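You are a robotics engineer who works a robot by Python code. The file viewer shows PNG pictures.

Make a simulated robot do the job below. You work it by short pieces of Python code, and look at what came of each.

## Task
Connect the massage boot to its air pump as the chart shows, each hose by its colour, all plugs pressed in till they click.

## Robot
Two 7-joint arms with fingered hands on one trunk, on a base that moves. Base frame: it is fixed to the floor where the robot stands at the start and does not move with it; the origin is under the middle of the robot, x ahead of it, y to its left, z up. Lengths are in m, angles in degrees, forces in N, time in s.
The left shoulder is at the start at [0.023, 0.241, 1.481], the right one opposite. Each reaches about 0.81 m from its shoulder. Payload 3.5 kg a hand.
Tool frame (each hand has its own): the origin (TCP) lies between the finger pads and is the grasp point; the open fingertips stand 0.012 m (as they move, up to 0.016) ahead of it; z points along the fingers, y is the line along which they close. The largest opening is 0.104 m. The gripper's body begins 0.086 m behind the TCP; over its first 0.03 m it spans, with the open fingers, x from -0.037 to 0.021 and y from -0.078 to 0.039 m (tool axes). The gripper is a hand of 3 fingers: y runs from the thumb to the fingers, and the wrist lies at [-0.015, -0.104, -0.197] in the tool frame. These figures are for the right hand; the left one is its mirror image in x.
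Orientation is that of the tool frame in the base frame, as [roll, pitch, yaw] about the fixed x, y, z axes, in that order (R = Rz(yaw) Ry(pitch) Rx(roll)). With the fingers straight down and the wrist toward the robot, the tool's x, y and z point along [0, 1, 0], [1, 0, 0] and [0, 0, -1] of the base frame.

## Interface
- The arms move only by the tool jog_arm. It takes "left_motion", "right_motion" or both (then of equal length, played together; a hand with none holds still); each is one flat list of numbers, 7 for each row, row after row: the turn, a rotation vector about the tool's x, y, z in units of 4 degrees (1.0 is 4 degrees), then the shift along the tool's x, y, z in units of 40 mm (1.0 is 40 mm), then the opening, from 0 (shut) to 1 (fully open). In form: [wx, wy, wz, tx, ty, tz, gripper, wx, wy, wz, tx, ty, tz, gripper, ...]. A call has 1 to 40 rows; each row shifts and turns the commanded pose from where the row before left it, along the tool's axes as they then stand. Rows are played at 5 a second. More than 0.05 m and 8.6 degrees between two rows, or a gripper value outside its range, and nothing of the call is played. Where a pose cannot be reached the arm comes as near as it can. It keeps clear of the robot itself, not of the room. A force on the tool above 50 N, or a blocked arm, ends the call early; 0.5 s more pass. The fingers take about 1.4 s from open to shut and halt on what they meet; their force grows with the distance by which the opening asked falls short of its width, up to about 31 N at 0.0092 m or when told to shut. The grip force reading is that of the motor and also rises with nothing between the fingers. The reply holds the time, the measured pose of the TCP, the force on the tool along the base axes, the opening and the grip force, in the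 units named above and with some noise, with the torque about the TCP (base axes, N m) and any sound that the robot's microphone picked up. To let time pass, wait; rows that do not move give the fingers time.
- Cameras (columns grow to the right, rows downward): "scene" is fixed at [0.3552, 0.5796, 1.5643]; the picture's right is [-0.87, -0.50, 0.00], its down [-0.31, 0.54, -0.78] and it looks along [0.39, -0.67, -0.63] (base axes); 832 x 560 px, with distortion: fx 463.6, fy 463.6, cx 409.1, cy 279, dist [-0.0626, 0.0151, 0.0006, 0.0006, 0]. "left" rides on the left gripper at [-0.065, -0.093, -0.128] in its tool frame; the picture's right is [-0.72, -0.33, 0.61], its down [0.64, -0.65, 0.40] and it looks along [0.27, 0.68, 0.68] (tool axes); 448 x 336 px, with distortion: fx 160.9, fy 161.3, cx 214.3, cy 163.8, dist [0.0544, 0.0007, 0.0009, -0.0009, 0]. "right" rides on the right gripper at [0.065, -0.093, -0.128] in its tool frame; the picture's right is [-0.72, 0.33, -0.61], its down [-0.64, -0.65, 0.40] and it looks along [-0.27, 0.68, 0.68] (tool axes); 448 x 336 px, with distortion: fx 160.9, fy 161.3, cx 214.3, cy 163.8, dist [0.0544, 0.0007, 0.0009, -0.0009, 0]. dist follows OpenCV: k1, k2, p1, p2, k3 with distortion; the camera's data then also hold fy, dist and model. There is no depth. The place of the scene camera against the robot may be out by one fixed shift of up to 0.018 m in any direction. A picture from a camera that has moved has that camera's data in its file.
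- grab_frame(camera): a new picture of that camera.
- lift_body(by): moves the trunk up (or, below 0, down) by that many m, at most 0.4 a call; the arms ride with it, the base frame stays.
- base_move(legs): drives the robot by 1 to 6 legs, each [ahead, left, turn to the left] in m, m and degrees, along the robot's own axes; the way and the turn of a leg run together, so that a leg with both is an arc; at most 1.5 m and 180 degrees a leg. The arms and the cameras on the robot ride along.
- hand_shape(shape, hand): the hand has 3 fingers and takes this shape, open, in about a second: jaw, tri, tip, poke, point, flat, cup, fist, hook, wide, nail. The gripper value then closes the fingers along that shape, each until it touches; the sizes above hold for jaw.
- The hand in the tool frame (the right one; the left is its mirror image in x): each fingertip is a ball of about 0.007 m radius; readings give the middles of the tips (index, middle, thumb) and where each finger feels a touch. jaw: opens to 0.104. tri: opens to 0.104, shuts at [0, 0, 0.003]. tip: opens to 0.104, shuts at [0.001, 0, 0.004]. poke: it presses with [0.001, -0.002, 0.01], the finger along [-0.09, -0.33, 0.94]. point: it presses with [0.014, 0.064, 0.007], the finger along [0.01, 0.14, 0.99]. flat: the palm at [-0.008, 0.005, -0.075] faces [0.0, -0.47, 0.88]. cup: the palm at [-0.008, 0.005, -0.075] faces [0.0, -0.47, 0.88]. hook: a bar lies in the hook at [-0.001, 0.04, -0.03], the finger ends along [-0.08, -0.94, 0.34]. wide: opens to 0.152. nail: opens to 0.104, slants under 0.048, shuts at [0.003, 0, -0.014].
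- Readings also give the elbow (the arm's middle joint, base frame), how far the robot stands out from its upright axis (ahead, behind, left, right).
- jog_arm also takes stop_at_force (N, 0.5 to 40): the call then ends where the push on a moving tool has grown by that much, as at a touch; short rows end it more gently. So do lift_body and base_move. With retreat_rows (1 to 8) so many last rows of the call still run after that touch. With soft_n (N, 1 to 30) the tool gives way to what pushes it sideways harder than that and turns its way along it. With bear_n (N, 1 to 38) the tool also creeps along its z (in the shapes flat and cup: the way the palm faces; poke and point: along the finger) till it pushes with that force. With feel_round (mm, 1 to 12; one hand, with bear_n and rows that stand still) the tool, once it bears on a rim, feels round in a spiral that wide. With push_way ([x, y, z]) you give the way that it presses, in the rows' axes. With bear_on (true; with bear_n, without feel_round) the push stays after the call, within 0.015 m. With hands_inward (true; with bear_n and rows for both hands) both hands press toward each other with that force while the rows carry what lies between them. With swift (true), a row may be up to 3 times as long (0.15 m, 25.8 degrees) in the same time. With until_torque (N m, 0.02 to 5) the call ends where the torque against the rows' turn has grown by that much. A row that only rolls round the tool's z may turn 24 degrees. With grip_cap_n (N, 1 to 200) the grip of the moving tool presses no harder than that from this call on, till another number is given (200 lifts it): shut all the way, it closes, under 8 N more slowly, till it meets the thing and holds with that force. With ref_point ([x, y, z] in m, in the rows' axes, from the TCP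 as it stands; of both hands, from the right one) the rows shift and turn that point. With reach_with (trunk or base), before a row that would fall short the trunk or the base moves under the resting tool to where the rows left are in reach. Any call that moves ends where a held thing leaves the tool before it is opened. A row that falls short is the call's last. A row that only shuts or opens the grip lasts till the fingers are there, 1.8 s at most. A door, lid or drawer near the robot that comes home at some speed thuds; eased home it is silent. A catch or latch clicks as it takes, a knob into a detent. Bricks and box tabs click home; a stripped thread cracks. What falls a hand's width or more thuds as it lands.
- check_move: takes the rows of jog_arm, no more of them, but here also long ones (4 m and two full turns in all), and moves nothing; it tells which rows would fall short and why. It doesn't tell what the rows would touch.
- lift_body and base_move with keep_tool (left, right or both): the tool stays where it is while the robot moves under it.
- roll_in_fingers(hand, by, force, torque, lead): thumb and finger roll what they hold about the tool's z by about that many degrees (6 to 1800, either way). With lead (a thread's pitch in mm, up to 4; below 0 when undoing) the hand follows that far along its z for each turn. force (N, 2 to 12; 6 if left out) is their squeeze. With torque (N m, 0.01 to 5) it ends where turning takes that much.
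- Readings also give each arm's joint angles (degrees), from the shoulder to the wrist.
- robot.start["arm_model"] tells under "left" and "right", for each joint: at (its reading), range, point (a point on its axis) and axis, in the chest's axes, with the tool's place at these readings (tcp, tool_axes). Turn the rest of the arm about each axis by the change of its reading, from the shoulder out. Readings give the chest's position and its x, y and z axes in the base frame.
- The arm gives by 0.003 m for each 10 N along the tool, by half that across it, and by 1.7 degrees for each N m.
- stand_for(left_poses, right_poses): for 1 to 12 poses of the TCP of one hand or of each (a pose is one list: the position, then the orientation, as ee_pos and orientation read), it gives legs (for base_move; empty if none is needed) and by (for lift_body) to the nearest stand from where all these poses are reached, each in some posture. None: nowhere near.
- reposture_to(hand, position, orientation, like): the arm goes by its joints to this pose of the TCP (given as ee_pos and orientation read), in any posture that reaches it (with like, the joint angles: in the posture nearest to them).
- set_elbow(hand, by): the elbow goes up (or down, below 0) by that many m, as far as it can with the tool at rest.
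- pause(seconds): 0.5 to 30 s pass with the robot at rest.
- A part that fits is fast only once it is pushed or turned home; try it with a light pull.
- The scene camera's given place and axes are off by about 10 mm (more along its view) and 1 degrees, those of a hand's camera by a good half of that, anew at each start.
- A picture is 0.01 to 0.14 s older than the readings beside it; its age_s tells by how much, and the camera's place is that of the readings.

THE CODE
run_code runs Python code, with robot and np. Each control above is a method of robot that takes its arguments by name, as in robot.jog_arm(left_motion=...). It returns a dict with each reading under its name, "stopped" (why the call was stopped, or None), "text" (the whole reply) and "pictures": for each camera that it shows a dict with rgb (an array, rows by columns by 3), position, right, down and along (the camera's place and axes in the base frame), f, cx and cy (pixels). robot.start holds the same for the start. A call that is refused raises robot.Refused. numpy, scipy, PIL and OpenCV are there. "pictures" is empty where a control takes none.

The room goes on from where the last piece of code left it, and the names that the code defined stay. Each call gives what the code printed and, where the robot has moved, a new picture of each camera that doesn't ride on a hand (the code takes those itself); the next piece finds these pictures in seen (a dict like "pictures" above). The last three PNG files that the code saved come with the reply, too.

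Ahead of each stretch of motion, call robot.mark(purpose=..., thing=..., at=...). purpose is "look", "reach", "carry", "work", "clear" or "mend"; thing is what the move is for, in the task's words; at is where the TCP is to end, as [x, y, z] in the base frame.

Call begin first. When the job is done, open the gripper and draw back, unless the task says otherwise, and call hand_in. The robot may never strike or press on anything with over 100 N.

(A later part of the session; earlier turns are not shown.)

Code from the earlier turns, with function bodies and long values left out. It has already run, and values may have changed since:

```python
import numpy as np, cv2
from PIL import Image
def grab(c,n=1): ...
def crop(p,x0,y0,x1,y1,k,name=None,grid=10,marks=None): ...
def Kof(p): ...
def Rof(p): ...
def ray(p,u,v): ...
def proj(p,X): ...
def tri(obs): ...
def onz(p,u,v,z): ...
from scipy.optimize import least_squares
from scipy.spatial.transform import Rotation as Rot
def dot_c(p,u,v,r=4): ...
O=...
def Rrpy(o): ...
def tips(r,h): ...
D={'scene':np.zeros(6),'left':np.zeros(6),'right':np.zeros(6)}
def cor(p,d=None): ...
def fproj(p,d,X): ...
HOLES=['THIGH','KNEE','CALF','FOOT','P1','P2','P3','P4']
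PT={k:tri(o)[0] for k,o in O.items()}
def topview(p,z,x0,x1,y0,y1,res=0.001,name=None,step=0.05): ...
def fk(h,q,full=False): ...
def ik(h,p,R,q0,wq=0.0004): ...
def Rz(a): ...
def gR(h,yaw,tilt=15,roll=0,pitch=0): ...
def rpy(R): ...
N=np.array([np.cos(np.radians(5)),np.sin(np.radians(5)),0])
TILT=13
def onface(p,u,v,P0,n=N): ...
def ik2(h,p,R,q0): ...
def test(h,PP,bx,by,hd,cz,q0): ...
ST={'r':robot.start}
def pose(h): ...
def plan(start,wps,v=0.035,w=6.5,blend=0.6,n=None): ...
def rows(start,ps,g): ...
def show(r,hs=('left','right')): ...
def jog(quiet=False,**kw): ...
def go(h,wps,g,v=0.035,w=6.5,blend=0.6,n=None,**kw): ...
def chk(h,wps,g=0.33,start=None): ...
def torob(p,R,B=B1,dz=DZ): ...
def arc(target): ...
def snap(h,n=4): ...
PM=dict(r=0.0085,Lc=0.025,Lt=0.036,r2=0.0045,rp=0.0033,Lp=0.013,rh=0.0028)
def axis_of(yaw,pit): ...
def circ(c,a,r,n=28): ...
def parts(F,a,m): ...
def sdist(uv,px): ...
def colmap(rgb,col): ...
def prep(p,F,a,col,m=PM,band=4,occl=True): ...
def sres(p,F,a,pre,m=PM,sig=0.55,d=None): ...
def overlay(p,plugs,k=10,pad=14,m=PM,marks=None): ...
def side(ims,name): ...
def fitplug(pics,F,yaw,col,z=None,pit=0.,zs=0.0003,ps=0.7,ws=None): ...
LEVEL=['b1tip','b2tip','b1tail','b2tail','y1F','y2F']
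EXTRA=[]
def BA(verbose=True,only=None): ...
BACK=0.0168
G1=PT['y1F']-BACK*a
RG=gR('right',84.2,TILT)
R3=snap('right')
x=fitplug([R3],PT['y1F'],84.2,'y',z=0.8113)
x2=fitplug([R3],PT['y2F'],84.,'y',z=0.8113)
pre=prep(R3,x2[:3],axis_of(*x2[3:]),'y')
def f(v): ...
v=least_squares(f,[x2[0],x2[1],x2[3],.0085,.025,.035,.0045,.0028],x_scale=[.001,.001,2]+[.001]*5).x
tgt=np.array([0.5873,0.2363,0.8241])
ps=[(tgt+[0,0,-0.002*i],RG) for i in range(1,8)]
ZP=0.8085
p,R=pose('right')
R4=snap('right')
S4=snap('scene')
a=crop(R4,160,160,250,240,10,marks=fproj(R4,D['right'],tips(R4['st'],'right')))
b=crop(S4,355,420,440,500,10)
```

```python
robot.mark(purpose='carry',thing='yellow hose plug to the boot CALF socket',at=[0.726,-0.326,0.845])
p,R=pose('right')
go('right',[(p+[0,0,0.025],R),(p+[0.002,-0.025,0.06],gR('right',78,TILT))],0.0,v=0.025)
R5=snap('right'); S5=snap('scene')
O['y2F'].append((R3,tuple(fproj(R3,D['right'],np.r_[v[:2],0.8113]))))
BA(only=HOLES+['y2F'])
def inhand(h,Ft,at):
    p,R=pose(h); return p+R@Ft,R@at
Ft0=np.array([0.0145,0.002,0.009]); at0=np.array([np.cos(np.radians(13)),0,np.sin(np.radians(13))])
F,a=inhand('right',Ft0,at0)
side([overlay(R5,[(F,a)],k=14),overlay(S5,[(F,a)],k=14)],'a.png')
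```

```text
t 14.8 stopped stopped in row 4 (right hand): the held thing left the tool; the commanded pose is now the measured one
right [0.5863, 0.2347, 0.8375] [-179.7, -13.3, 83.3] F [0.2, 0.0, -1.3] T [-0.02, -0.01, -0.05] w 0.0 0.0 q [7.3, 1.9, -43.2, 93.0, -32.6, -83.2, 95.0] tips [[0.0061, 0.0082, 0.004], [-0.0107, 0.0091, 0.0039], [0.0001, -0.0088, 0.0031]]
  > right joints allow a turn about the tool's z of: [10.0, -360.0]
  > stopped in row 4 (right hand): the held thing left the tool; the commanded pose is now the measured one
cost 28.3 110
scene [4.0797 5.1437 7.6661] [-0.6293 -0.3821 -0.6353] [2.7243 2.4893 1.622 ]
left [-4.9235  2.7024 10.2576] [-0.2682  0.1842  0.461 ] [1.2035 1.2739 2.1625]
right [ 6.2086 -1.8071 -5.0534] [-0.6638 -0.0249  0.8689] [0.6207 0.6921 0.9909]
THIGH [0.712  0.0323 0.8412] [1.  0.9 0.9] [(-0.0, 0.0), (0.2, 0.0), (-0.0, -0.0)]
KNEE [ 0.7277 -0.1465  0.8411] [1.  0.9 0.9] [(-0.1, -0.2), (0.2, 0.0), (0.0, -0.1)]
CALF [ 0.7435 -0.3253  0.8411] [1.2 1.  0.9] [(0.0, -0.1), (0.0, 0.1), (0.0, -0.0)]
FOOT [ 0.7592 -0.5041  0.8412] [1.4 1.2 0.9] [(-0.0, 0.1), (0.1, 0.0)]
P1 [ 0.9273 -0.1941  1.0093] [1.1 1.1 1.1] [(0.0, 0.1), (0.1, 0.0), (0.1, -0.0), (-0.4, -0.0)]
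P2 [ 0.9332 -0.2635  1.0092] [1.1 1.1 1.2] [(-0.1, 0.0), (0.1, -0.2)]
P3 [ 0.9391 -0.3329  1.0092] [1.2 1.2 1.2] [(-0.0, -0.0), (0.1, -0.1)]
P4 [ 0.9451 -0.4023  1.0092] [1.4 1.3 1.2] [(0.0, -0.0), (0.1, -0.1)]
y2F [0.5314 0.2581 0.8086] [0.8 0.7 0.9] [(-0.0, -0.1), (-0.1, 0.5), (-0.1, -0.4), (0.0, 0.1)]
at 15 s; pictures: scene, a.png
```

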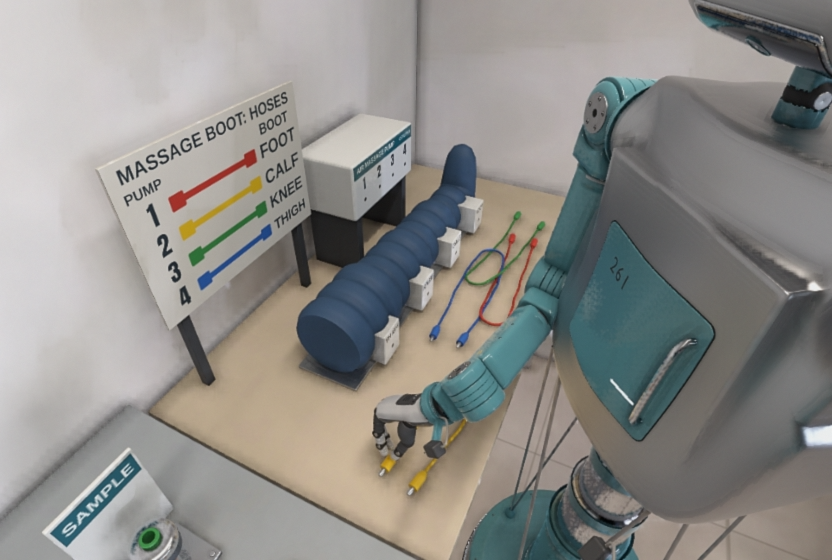

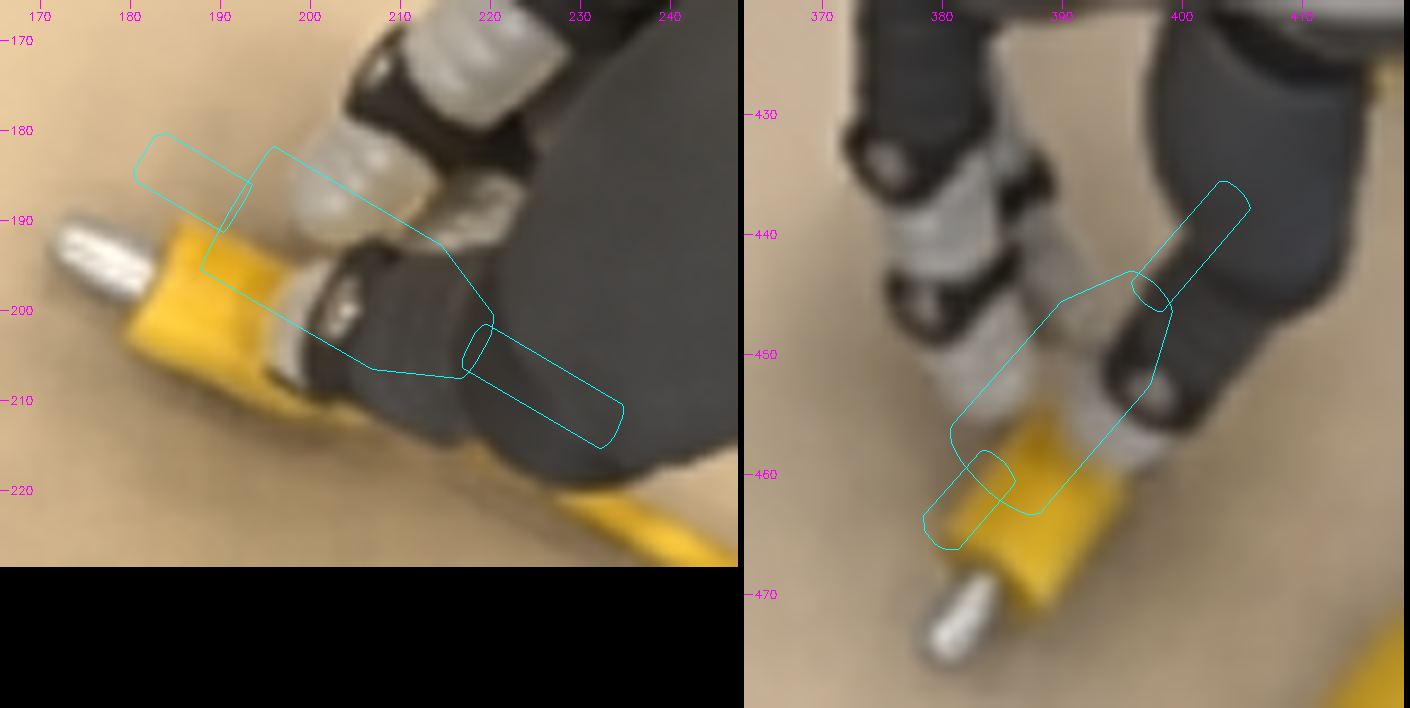

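```python
robot.mark(purpose='mend',thing='yellow hose plug',at=[0.588,0.238,0.815])
r=robot.hand_shape(shape='nail',hand='right'); ST['r']=r; show(r,['right'])
r=jog(right_motion=[0,0,0,0,0,0,0.028/0.104])
R6=snap('right'); S6=snap('scene')
a=crop(R6,160,140,260,240,8,marks=fproj(R6,D['right'],tips(R6['st'],'right'))); b=crop(S6,355,400,440,500,8,marks=fproj(S6,D['scene'],tips(R6['st'],'right')))
side([a,b],'a.png')
x=fitplug([R6],np.r_[PT['y1F'][:2],ZP],84.2,'y',z=ZP); print(x)
side([overlay(R6,[(x[:3],axis_of(*x[3:]))]),overlay(S6,[(x[:3],axis_of(*x[3:]))])],'b.png')
```

```text
t 15.7 stopped None
right [0.5859, 0.2343, 0.8374] [-179.7, -13.4, 83.3] F [0.0, -0.5, 0.6] T [0.0, 0.0, 0.03] w 0.0955 0.1 q [7.2, 2.0, -43.2, 93.0, -32.6, -83.2, 95.1] tips [[0.0011, 0.0512, 0.0047], [-0.0081, -0.0052, -0.044], [0.0004, -0.0555, 0.0026]]
t 17.8 stopped None
right [0.5859, 0.2344, 0.8374] [-179.7, -13.4, 83.3] F [-0.6, 0.3, 0.1] T [0.04, 0.0, 0.01] w 0.0286 0.0 q [7.2, 2.0, -43.2, 93.0, -32.6, -83.2, 95.1] tips [[0.0016, 0.0209, -0.0135], [-0.0095, -0.0038, -0.047], [0.0024, -0.0223, -0.0153]]
  > left_mean force: [-0.22, -0.08, -0.01]
  > right_mean force: [-0.06, 0.01, 0.14]
  > right joints allow a turn about the tool's z of: [10.0, -360.0]
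[  0.5812   0.2631   0.8085 114.0984   0.0426]
at 18 s; pictures: scene, a.png, b.png
```

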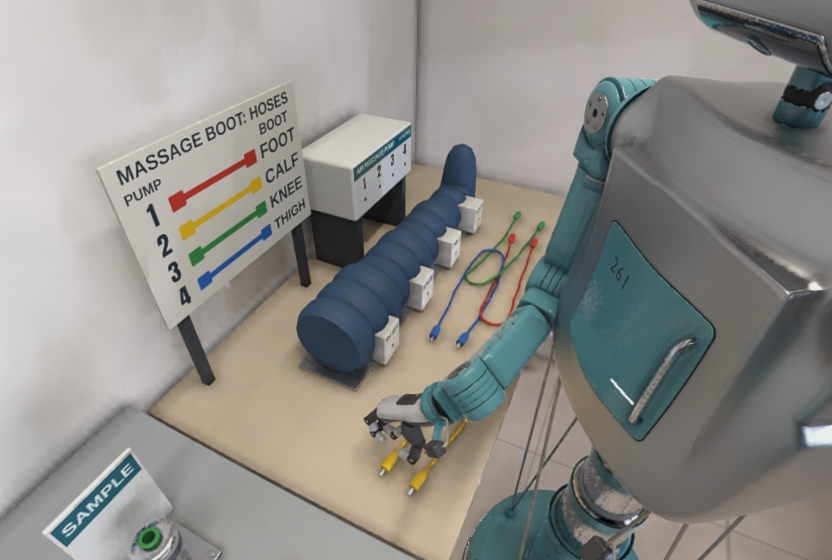

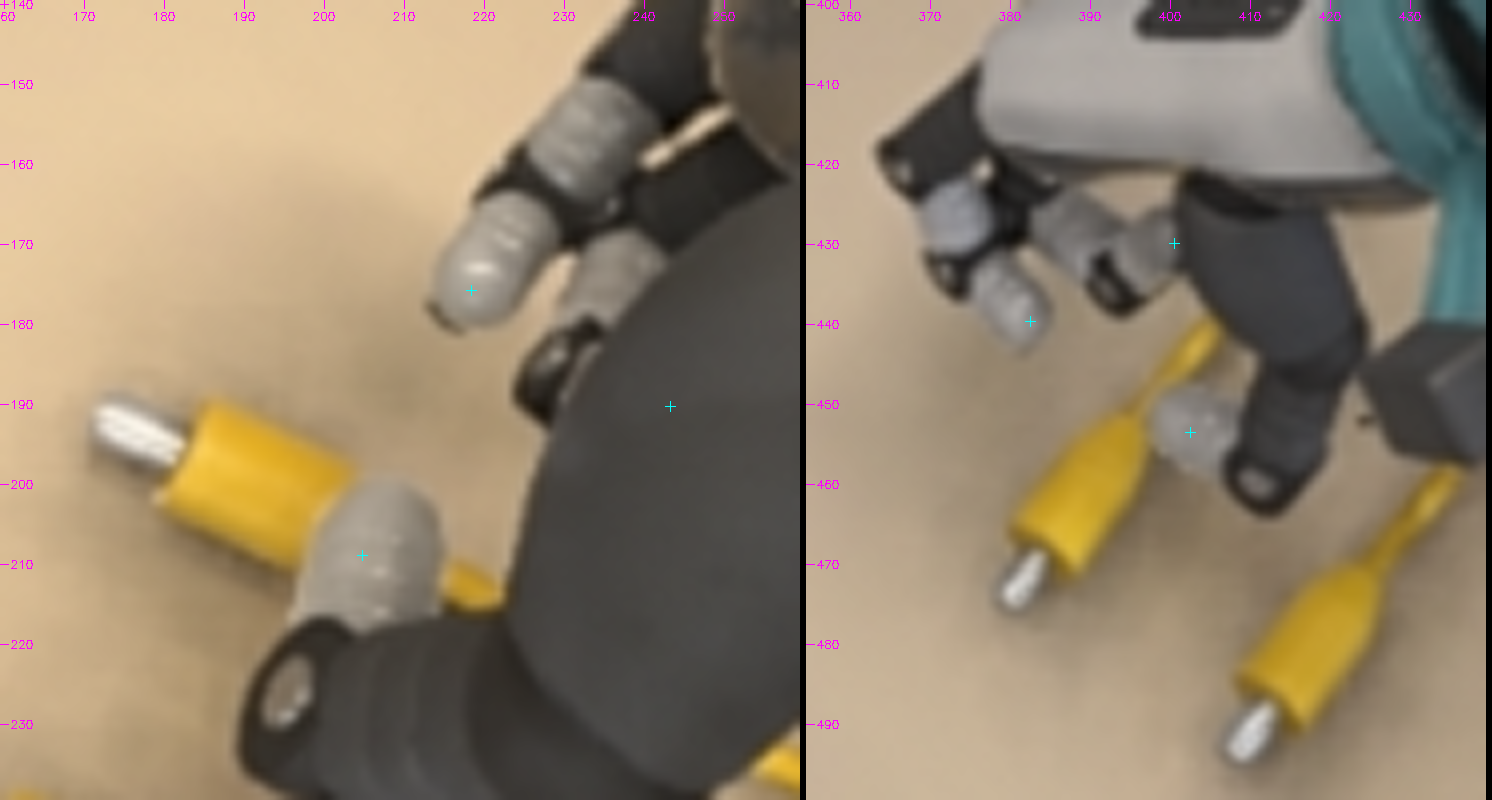

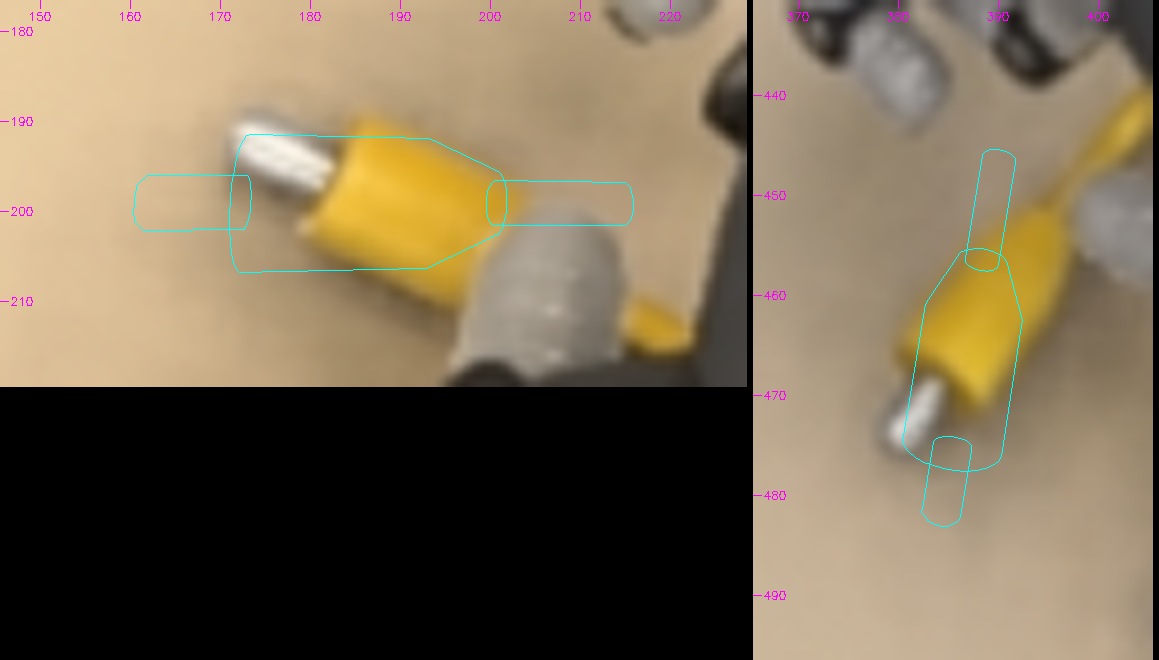

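```python
def greymask(p,thr=0.25,dil=1):
    rgb=p['rgb']; sat=(rgb.max(2)-rgb.min(2))/(rgb.max(2)+1)
    m=(sat<thr).astype(np.uint8); p['mask']=cv2.dilate(m,np.ones((2*dil+1,2*dil+1),np.uint8))>0 if dil else m>0
    return p
greymask(R6,0.24,2); greymask(S6,0.14,1)
for pics in ([R6],[S6],[R6,S6]):
    x=fitplug(pics,np.r_[PT['y1F'][:2],ZP]+[-0.002,0.002,0],86,'y',z=ZP); print(x)
side([overlay(R6,[(x[:3],axis_of(*x[3:]))]),overlay(S6,[(x[:3],axis_of(*x[3:]))])],'b.png')
```

```text
[ 0.5892  0.2533  0.8085 88.3047 -0.0249]
[ 0.5896  0.2538  0.8085 87.2865  0.0156]
[ 0.5894  0.2535  0.8085 87.801   0.0231]
at 18 s; pictures: b.png
```

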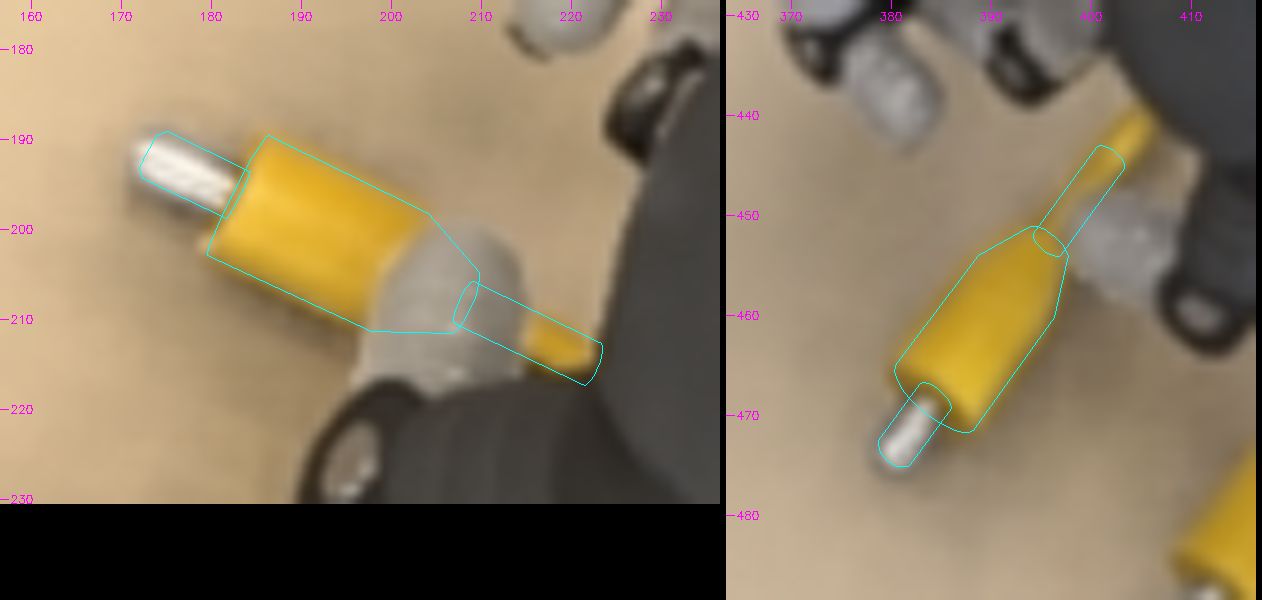

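```python
PIN={'right':np.array([0.002,-0.0007,-0.0144]),'left':np.array([-0.002,-0.0007,-0.0144])}
BACK=0.018; OPEN=0.028/0.104
def graspose(h,F,yaw,dz=0.004,tilt=None,roll=0):
    R=gR(h,yaw,TILT if tilt is None else tilt,roll); c=np.array(F,float)-BACK*axis_of(yaw,0); c[2]=ZP+dz
    return c-R@PIN[h],R
g=graspose('right',x[:3],x[3]); print(g[0])
robot.mark(purpose='mend',thing='yellow hose plug',at=[float(v) for v in g[0]])
go('right',[(g[0]+[0,0,0.018],g[1]),g],OPEN,v=0.015)
def down(h): return [float(v) for v in pose(h)[1].T@np.array([0,0,-1.])]
r=jog(right_motion=[0,0,0,0,0,0,OPEN]*3,bear_n=3,push_way=down('right'))
R7=snap('right'); S7=snap('scene')
a=crop(R7,160,140,260,240,8,marks=fproj(R7,D['right'],tips(R7['st'],'right'))); b=crop(S7,355,410,440,510,8,marks=fproj(S7,D['scene'],tips(R7['st'],'right')))
side([a,b],'a.png'); print(tips(r,'right'))
```

```text
[0.5895 0.2367 0.798 ]
t 19.1 stopped None
right [0.5897, 0.2359, 0.7982] [-180.0, -12.9, 87.7] F [0.2, -0.4, 1.0] T [-0.04, -0.02, -0.05] w 0.0283 0.1 q [8.0, 2.7, -43.8, 84.8, -31.9, -74.4, 96.2] tips [[0.0016, 0.0209, -0.0135], [-0.0095, -0.0038, -0.047], [0.0024, -0.0223, -0.0153]]
  > right joints allow a turn about the tool's z of: [10.0, -360.0]
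t 20.1 stopped None
right [0.5909, 0.2361, 0.794] [-180.0, -12.9, 87.7] F [-0.7, -1.2, -0.4] T [0.02, -0.01, 0.03] w 0.0283 0.0 q [8.0, 2.6, -43.8, 84.1, -32.1, -73.8, 96.6] tips [[0.0016, 0.0209, -0.0135], [-0.0095, -0.0038, -0.047], [0.0024, -0.0223, -0.0153]]
  > left_mean force: [-0.05, 0.22, 0.17]
  > right_mean force: [-0.15, -0.12, -0.19]
  > right joints allow a turn about the tool's z of: [10.0, -360.0]
[[0.6117 0.2338 0.8075]
 [0.5863 0.2165 0.8377]
 [0.5686 0.2359 0.8094]]
at 20 s; pictures: scene, a.png
```

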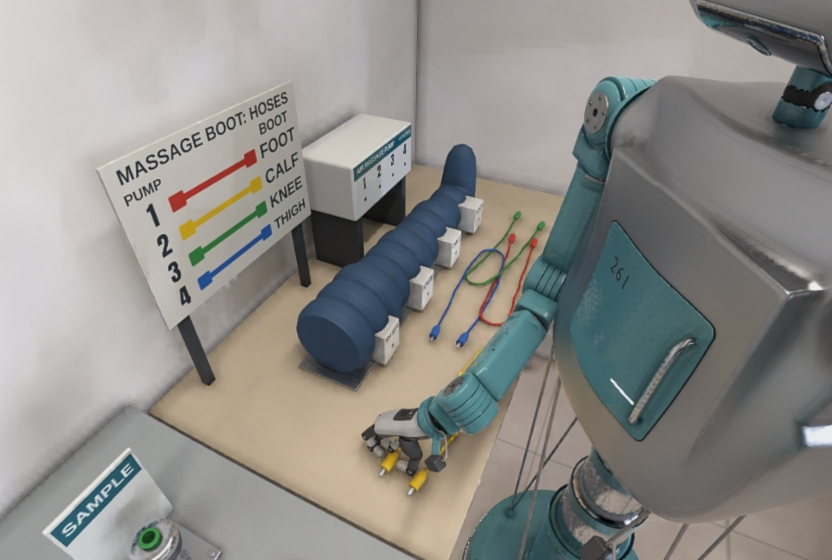

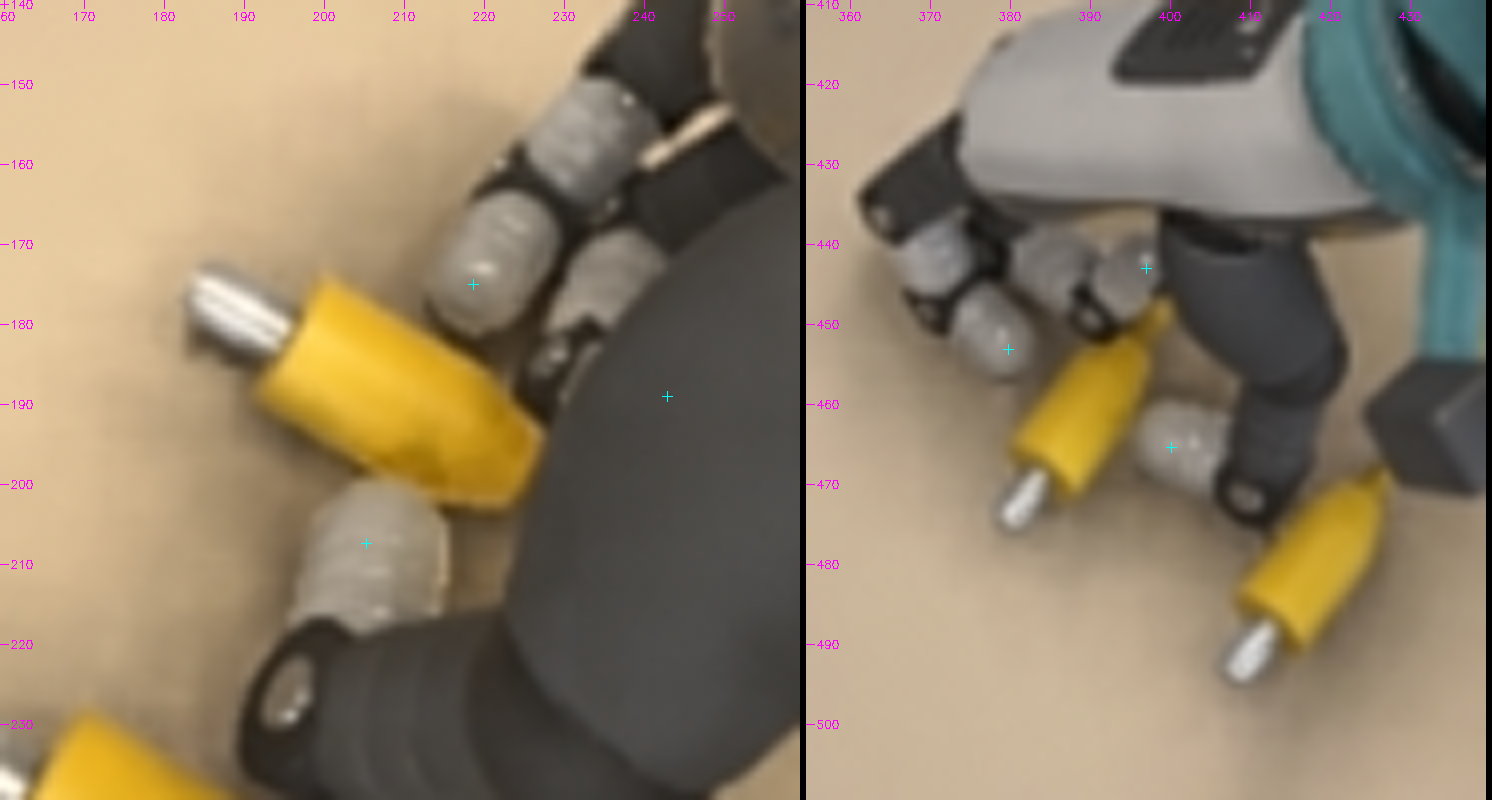

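```python
r=jog(right_motion=[0,0,0,0,0,0,OPEN]*4,bear_n=3,push_way=down('right')); print(tips(r,'right'))
if r['right_contact_force'][2]>1.0 or 'touch' in r['text']:
    r=jog(right_motion=[0,0,0,0,0,0,0.0],bear_n=3,push_way=down('right'),grip_cap_n=8); print(tips(r,'right'))
R7=snap('right'); S7=snap('scene')
a=crop(R7,160,140,260,240,8,marks=fproj(R7,D['right'],tips(R7['st'],'right'))); b=crop(S7,355,410,440,510,8,marks=fproj(S7,D['scene'],tips(R7['st'],'right')))
side([a,b],'a.png')
```

```text
t 21.0 stopped None
right [0.5904, 0.2366, 0.793] [-180.0, -13.0, 87.7] F [-0.2, -0.8, 6.0] T [0.04, 0.09, 0.01] w 0.0287 0.0 q [8.1, 2.5, -43.7, 83.5, -32.2, -73.3, 96.9] tips [[0.0016, 0.0209, -0.0135], [-0.0095, -0.0038, -0.047], [0.0024, -0.0223, -0.0153]]
  > left_mean force: [-0.12, -0.27, 0.02]
  > right_mean force: [-0.39, -0.67, 2.18]
  > right_touch: [[-0.0023, 0.0157, -0.0081], [-0.0082, 0.0006, -0.0239], [-0.0028, -0.0238, -0.0083]]
  > right joints allow a turn about the tool's z of: [10.0, -360.0]
[[0.6112 0.2343 0.8065]
 [0.5858 0.2169 0.8367]
 [0.5681 0.2364 0.8084]]
t 21.7 stopped None
right [0.5903, 0.2367, 0.793] [-180.0, -13.0, 87.7] F [0.5, 0.7, 1.0] T [0.0, 0.03, 0.03] w 0.0188 0.1 q [8.1, 2.5, -43.7, 83.5, -32.2, -73.4, 96.8] tips [[0.003, 0.0137, -0.0141], [-0.0095, -0.0038, -0.047], [0.0034, -0.0174, -0.0144]]
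  > right_touch: [[0.0011, 0.0129, -0.008], [-0.0077, 0.0052, -0.0235], [0.0008, -0.0167, -0.0104]]
  > right joints allow a turn about the tool's z of: [10.0, -360.0]
[[0.604  0.2359 0.8074]
 [0.5857 0.217  0.8367]
 [0.5729 0.2375 0.8078]]
at 22 s; pictures: scene, a.png
```

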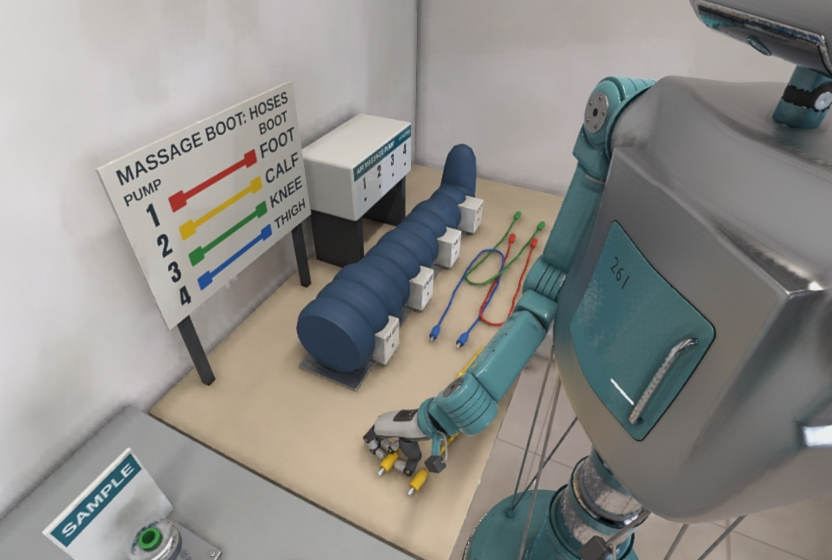

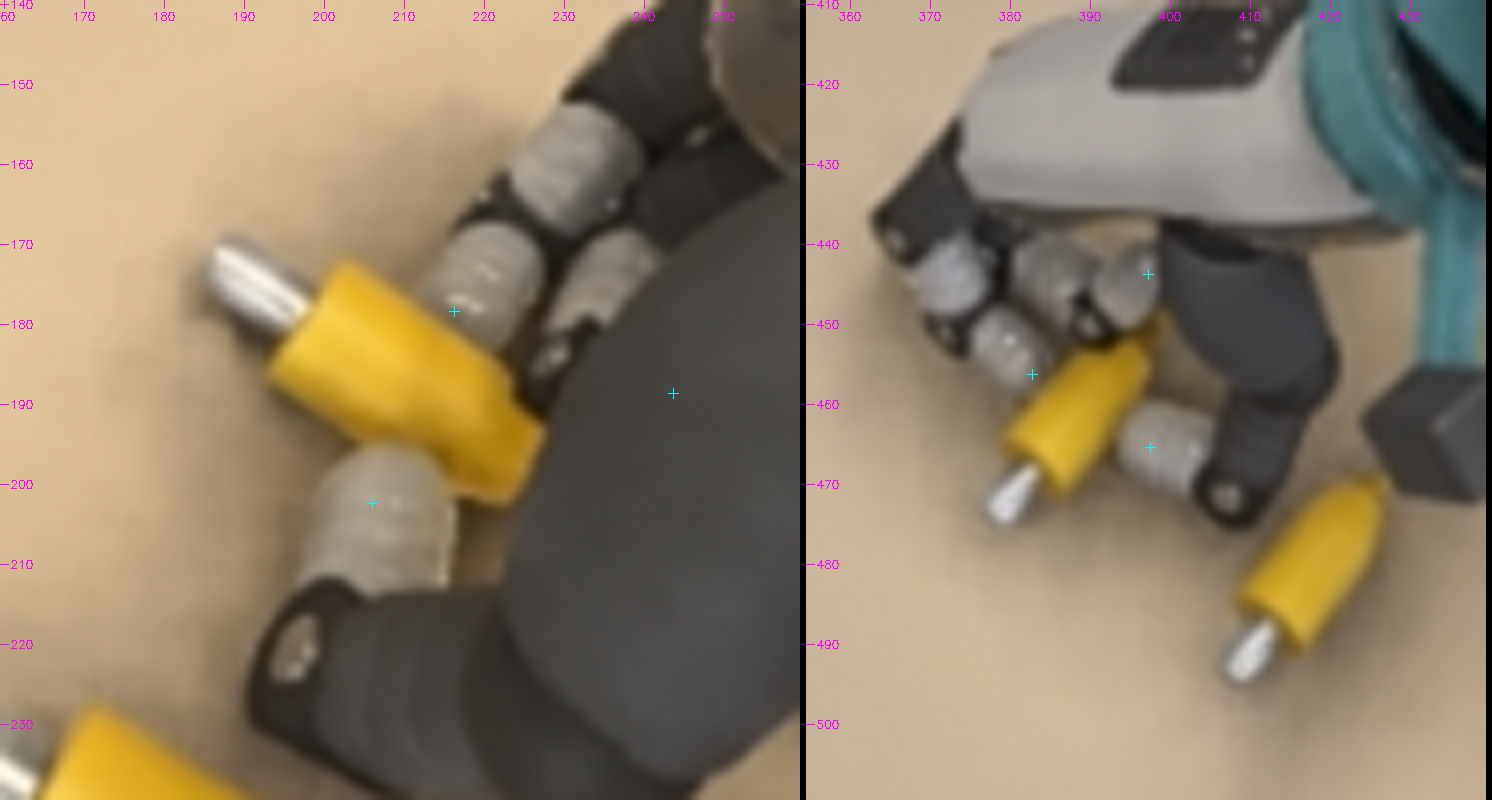

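```python
r=jog(right_motion=[0,0,0,0,0,0,0.0]*4,grip_cap_n=10); print(tips(r,'right'))
R7=snap('right'); S7=snap('scene')
a=crop(R7,160,140,260,240,8,marks=fproj(R7,D['right'],tips(R7['st'],'right'))); b=crop(S7,355,410,440,510,8,marks=fproj(S7,D['scene'],tips(R7['st'],'right')))
side([a,b],'a.png')
```

```text
t 23.0 stopped None
right [0.59, 0.2369, 0.7934] [179.9, -13.0, 87.7] F [-1.1, 0.5, 2.9] T [-0.02, -0.04, -0.02] w 0.0101 9.7 q [8.1, 2.4, -43.8, 83.6, -32.3, -73.5, 96.9] tips [[0.0039, 0.0109, -0.0132], [-0.0094, -0.0039, -0.0536], [0.0025, -0.0156, -0.0151]]
  > left_mean force: [-0.12, -0.17, 0.12]
  > right_mean force: [-0.42, 0.06, 2.44]
  > right_touch: [[0.0029, 0.0073, -0.012], -, [0.003, -0.0118, -0.0155]]
  > right joints allow a turn about the tool's z of: [10.0, -360.0]
[[0.6009 0.2373 0.8072]
 [0.5852 0.2159 0.8435]
 [0.5743 0.2366 0.8086]]
at 23 s; pictures: scene, a.png
```

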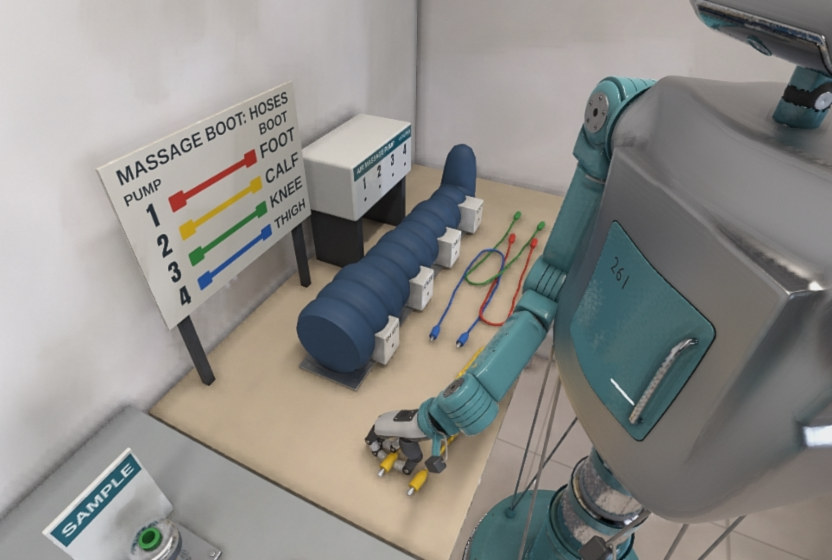

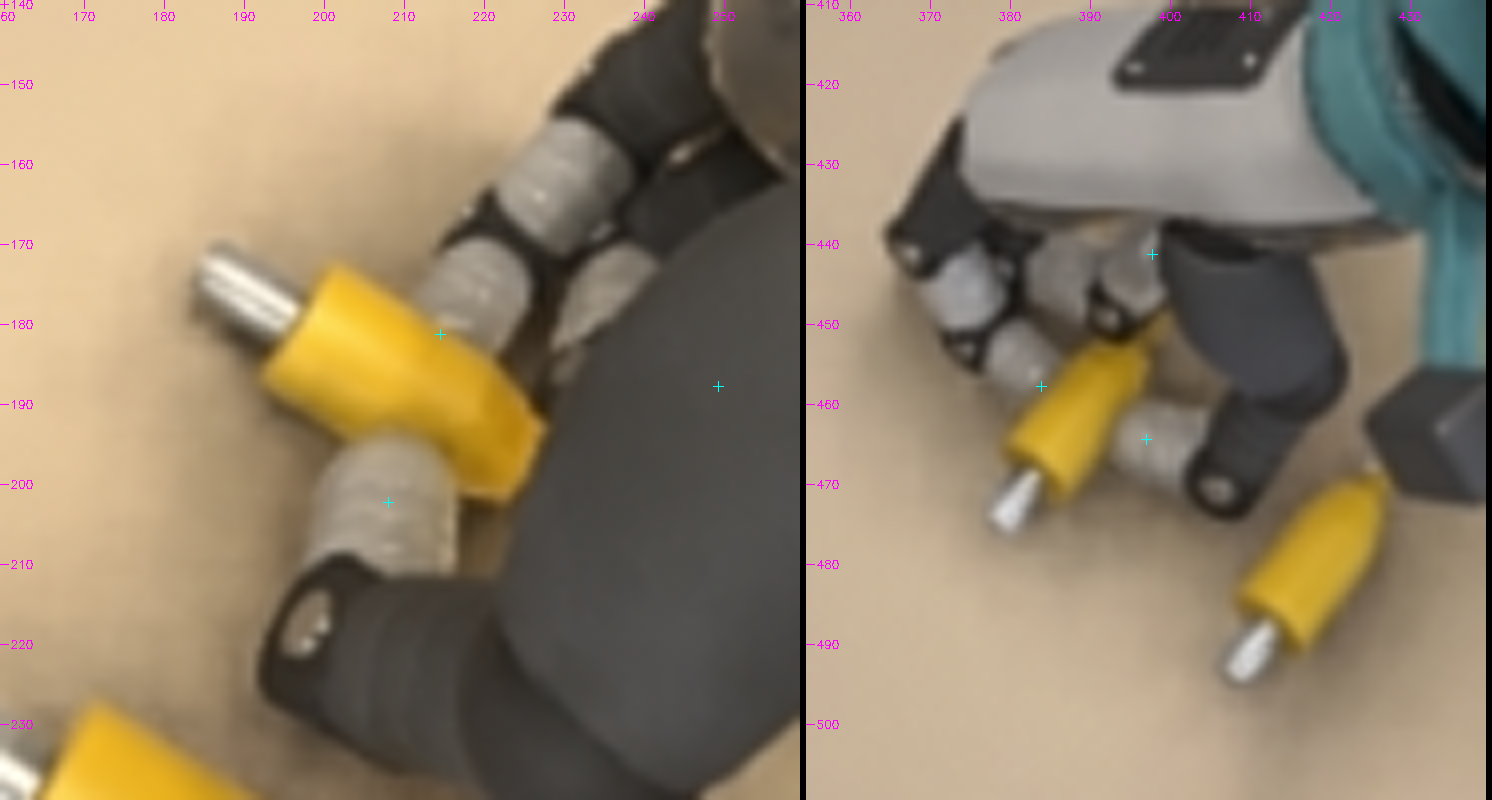

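```python
robot.mark(purpose='carry',thing='yellow hose plug to the boot CALF socket',at=[0.726,-0.326,0.83])
p,R=pose('right')
ps=[(p+[0,0,d],R) for d in (0.005,0.013,0.021,0.03,0.04,0.048,0.052)]
r=jog(right_motion=rows((p,R),ps,0.0))
R8=snap('right'); S8=snap('scene')
Ft0=np.array([0.0032+0.018*np.cos(np.radians(13)),-0.002,-0.0142+0.018*np.sin(np.radians(13))])
F,a=inhand('right',Ft0,at0)
greymask(R8,0.24,2); greymask(S8,0.14,1)
x=fitplug([R8,S8],F,86,'y',ps=20); print(F,x)
side([overlay(R8,[(x[:3],axis_of(*x[3:]))],k=14),overlay(S8,[(x[:3],axis_of(*x[3:]))],k=14)],'a.png')
```

```text
t 24.8 stopped None
right [0.5894, 0.236, 0.8423] [-180.0, -13.0, 87.7] F [-1.2, 0.3, -1.1] T [0.0, -0.03, -0.02] w 0.0117 4.4 q [7.2, 2.9, -42.6, 94.9, -31.1, -81.8, 90.3] tips [[0.0036, 0.01, -0.0132], [-0.0089, -0.0026, -0.0572], [0.0024, -0.0174, -0.0155]]
  > right_touch: [[0.0027, 0.0061, -0.0142], -, [0.0025, -0.0119, -0.015]]
  > right joints allow a turn about the tool's z of: [10.0, -360.0]
[0.5881 0.254  0.8569] [ 0.5899  0.2522  0.8537 89.9237  5.1358]
at 25 s; pictures: scene, a.png
```

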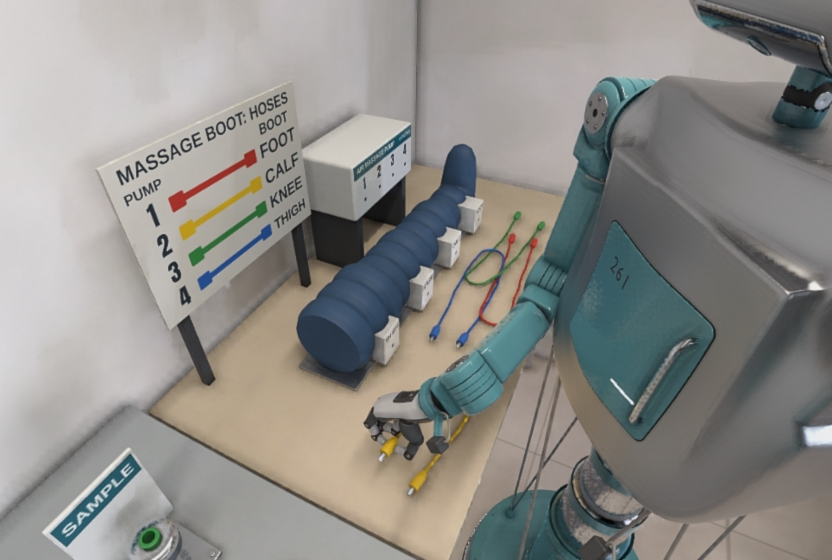

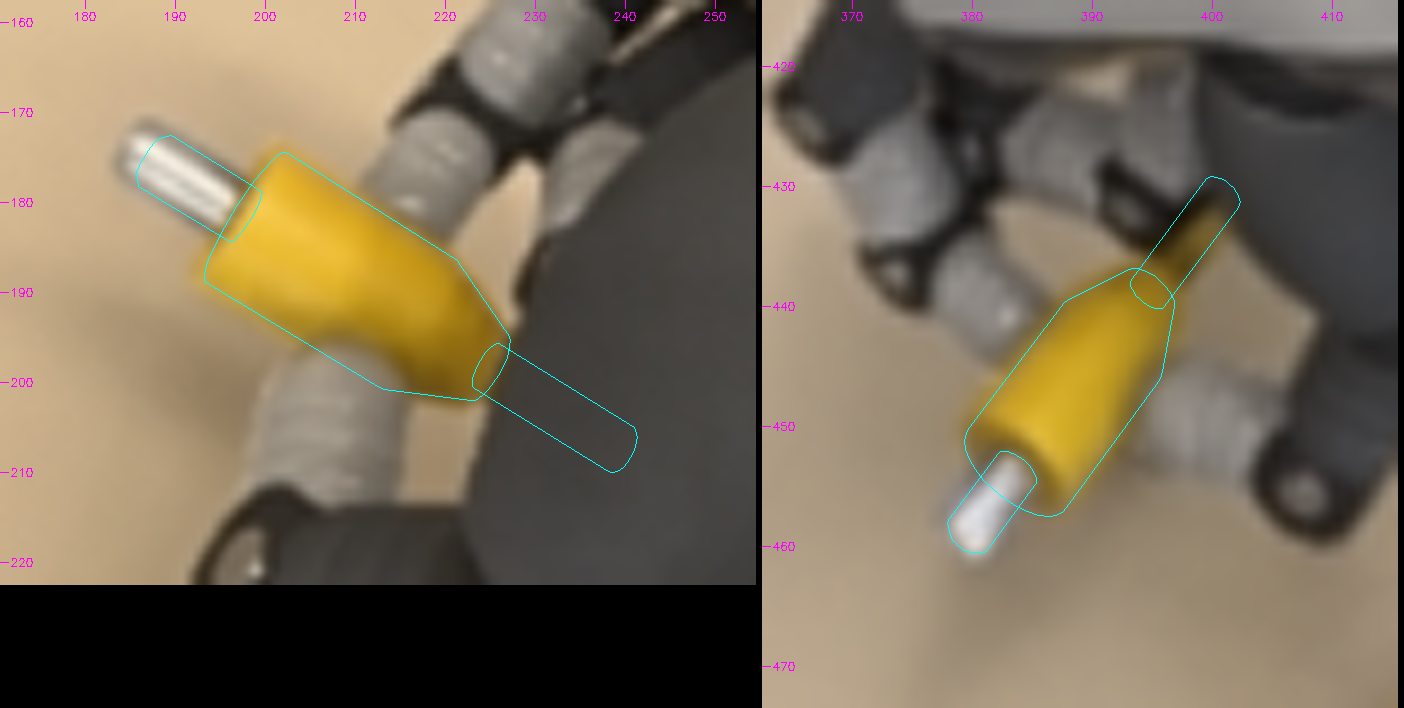

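```python
def touches(r,h):
    import re,json
    for l in r['text'].split('\n'):
        if l.startswith(h+'_touch'):
            s=l.split(':',1)[1].strip(); s=re.sub(r'-(?=[,\]])','null',s); return json.loads(s)
    return [None]*3
def fit_inhand(h,pic,col,x0=None,extra=(),verbose=True,mask=True):
    r=pic['st']; p,R=np.array(r[h+'_ee_pos']),Rrpy(r[h+'_orientation'])
    # exact tool pose of this picture from its camera data
    sx=1 if h=='right' else -1
    T=np.array(r[h+'_fingertips']); c0=(T[0]+T[2])/2; tc=touches(r,h)
    if tc[0] is not None and tc[2] is not None: c0=0.5*c0+0.25*(np.array(tc[0])+np.array(tc[2]))
    if mask: greymask(pic,0.24,1)
    def FA(x):
        at=np.array([sx*np.cos(np.radians(x[4]))*np.cos(np.radians(x[3])),np.sin(np.radians(x[3])),np.sin(np.radians(x[4]))*np.cos(np.radians(x[3]))])
        n=np.array([-sx*np.sin(np.radians(x[4])),0,np.cos(np.radians(x[4]))])
        return c0+x[0]*at+np.array([0,x[1],0])+x[2]*n,at
    x=np.array([BACK,0,0,0,TILT-3.]) if x0 is None else np.array(x0)
    pics=[pic]+list(extra)
    for it in range(3):
        Ft,at=FA(x); pre=[prep(q,p+R@Ft,R@at,col) for q in pics]
        def f(x):
            Ft,at=FA(x)
            return np.concatenate([sres(q,p+R@Ft,R@at,pr,sig=[1.0,0.65,0.6][it]) for q,pr in zip(pics,pre)]+[[x[1]/0.0003,x[2]/0.0012,x[3]/1.5,(x[4]-10)/12]])
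        x=least_squares(f,x,x_scale=[.001,.001,.001,2,2]).x
    Ft,at=FA(x)
    if verbose: print('in hand: front %.1f mm ahead, off %.1f %.1f mm, yaw %.1f, tilt %.1f'%(x[0]*1e3,x[1]*1e3,x[2]*1e3,x[3],x[4]),Ft,at)
    return Ft,at,x
fit_inhand('right',R8,'y')
p,R=pose('right')
r=go('right',[(p+[0.002,-0.05,0.012],gR('right',78,TILT))],0.0,v=0.012,w=3,grip_cap_n=20)
R9=snap('right')
Ft,at,xx=fit_inhand('right',R9,'y')
side([overlay(R9,[inhand('right',Ft,at)],k=14)],'a.png')
```

```text
in hand: front 18.4 mm ahead, off 0.1 -0.4 mm, yaw 0.1, tilt 11.5 [ 0.0209 -0.0032 -0.0112] [0.9798 0.0018 0.2002]
t 26.7 stopped None
right [0.5921, 0.1853, 0.8564] [179.8, -13.1, 78.1] F [0.5, 0.8, 0.0] T [0.03, 0.01, 0.0] w 0.0089 8.9 q [3.4, 7.9, -43.4, 104.1, -32.1, -90.5, 97.5] tips [[0.0043, 0.0106, -0.0124], [-0.0091, -0.003, -0.0583], [0.0027, -0.0152, -0.0146]]
  > right_touch: [[0.0045, 0.0069, -0.0131], -, [0.0031, -0.0106, -0.0146]]
  > right joints allow a turn about the tool's z of: [20.0, -360.0]
in hand: front 18.7 mm ahead, off 0.2 -1.4 mm, yaw 0.2, tilt 12.1 [ 0.0222 -0.0018 -0.0111] [0.9778 0.0038 0.2095]
at 27 s; pictures: scene, a.png
```

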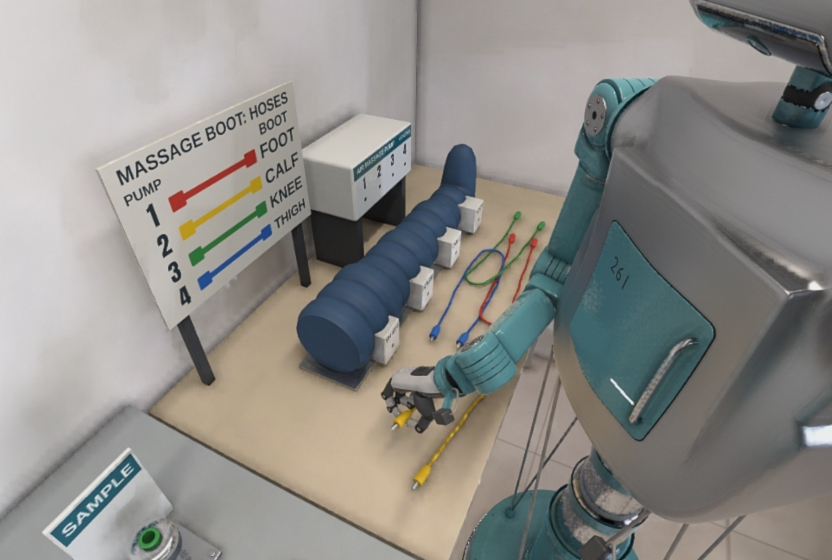

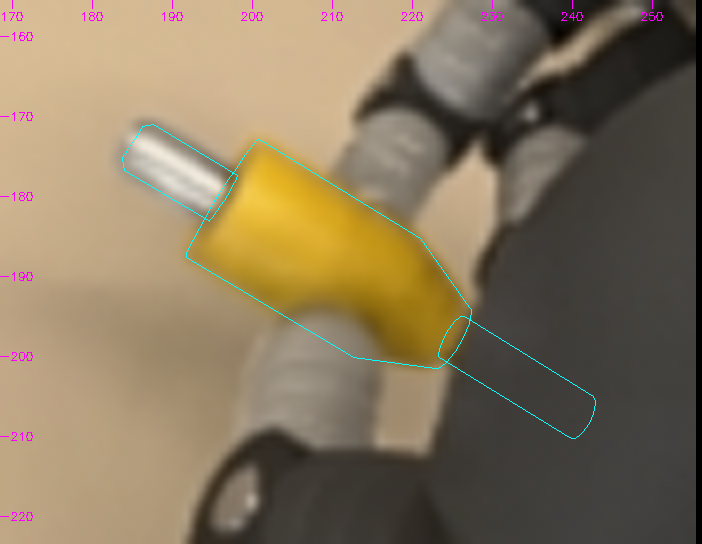

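```python
def align(h,Ft,at,hole,gap,roll,axis=None):
    """tool pose with the plug's axis along the socket's and its pin tip `gap` in front of the hole"""
    axis=N if axis is None else axis
    R0=gR(h,np.degrees(np.arctan2(axis[1],axis[0])),TILT,roll); a=R0@at
    v=np.cross(a,axis); R=Rot.from_rotvec(v/np.linalg.norm(v)*np.arcsin(np.linalg.norm(v))).as_matrix()@R0
    return np.array(hole)-axis*(gap+PM['Lp'])-R@Ft,R
print('boot yaw',np.degrees(np.arctan2(*(PT['FOOT']-PT['THIGH'])[:2]*[1,-1])),'pump yaw',np.degrees(np.arctan2(*(PT['P4']-PT['P1'])[:2]*[1,-1])))
T=align('right',Ft,at,PT['CALF'],0.06,20); print(T[0],rpy(T[1]))
wps=[([0.595,0.02,0.875],gR('right',55,TILT,5)),([0.615,-0.22,0.87],gR('right',18,TILT,15)),T]
s=pose('right'); ps=plan(s,wps,v=0.035,blend=1.5); print(len(ps))
c=robot.check_move(right_motion=rows(s,ps,0)); print(c['text'])
if 'every row' in c['text']:
    robot.mark(purpose='carry',thing='yellow hose plug to the boot CALF socket',at=[float(v) for v in T[0]])
    r=jog(right_motion=rows(s,ps,0),grip_cap_n=30)
    R10=snap('right'); S10=snap('scene')
    Ft,at,xx=fit_inhand('right',R10,'y',xx)
    Image.fromarray(R10['rgb'].astype(np.uint8)).resize((1344,1008),Image.LANCZOS).save('b.png')
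    side([overlay(R10,[inhand('right',Ft,at)],k=8,pad=60,marks=[fproj(R10,D['right'],PT['CALF'])])],'a.png')
```

```text
boot yaw 5.0356274295481125 pump yaw 4.894414216447757
[ 0.6512 -0.3298  0.8259] [-159.5761  -11.4262    1.013 ]
18
every row is in reach
right fingertips at the last pose, as now bent (base frame): [[0.654, -0.344, 0.834], [0.632, -0.347, 0.879], [0.65, -0.319, 0.846]]
t 30.6 stopped None
right [0.6513, -0.3299, 0.8255] [-159.9, -11.5, 0.9] F [-1.1, 0.2, 0.7] T [-0.01, 0.01, -0.03] w 0.0081 13.5 q [-54.5, 28.0, 30.7, 109.6, 22.7, -64.0, 123.0] tips [[0.0037, 0.0105, -0.0126], [-0.0092, -0.002, -0.0584], [0.0056, -0.0149, -0.0147]]
  > right_touch: [[0.0044, 0.0072, -0.0127], -, [0.0057, -0.0107, -0.0154]]
  > right joints allow a turn about the tool's z of: [110.0, -360.0]
in hand: front 19.3 mm ahead, off 0.2 -3.0 mm, yaw 0.5, tilt -4.7 [ 0.0238 -0.0016 -0.0184] [ 0.9966  0.0081 -0.0823]
at 31 s; pictures: scene, b.png, a.png
```

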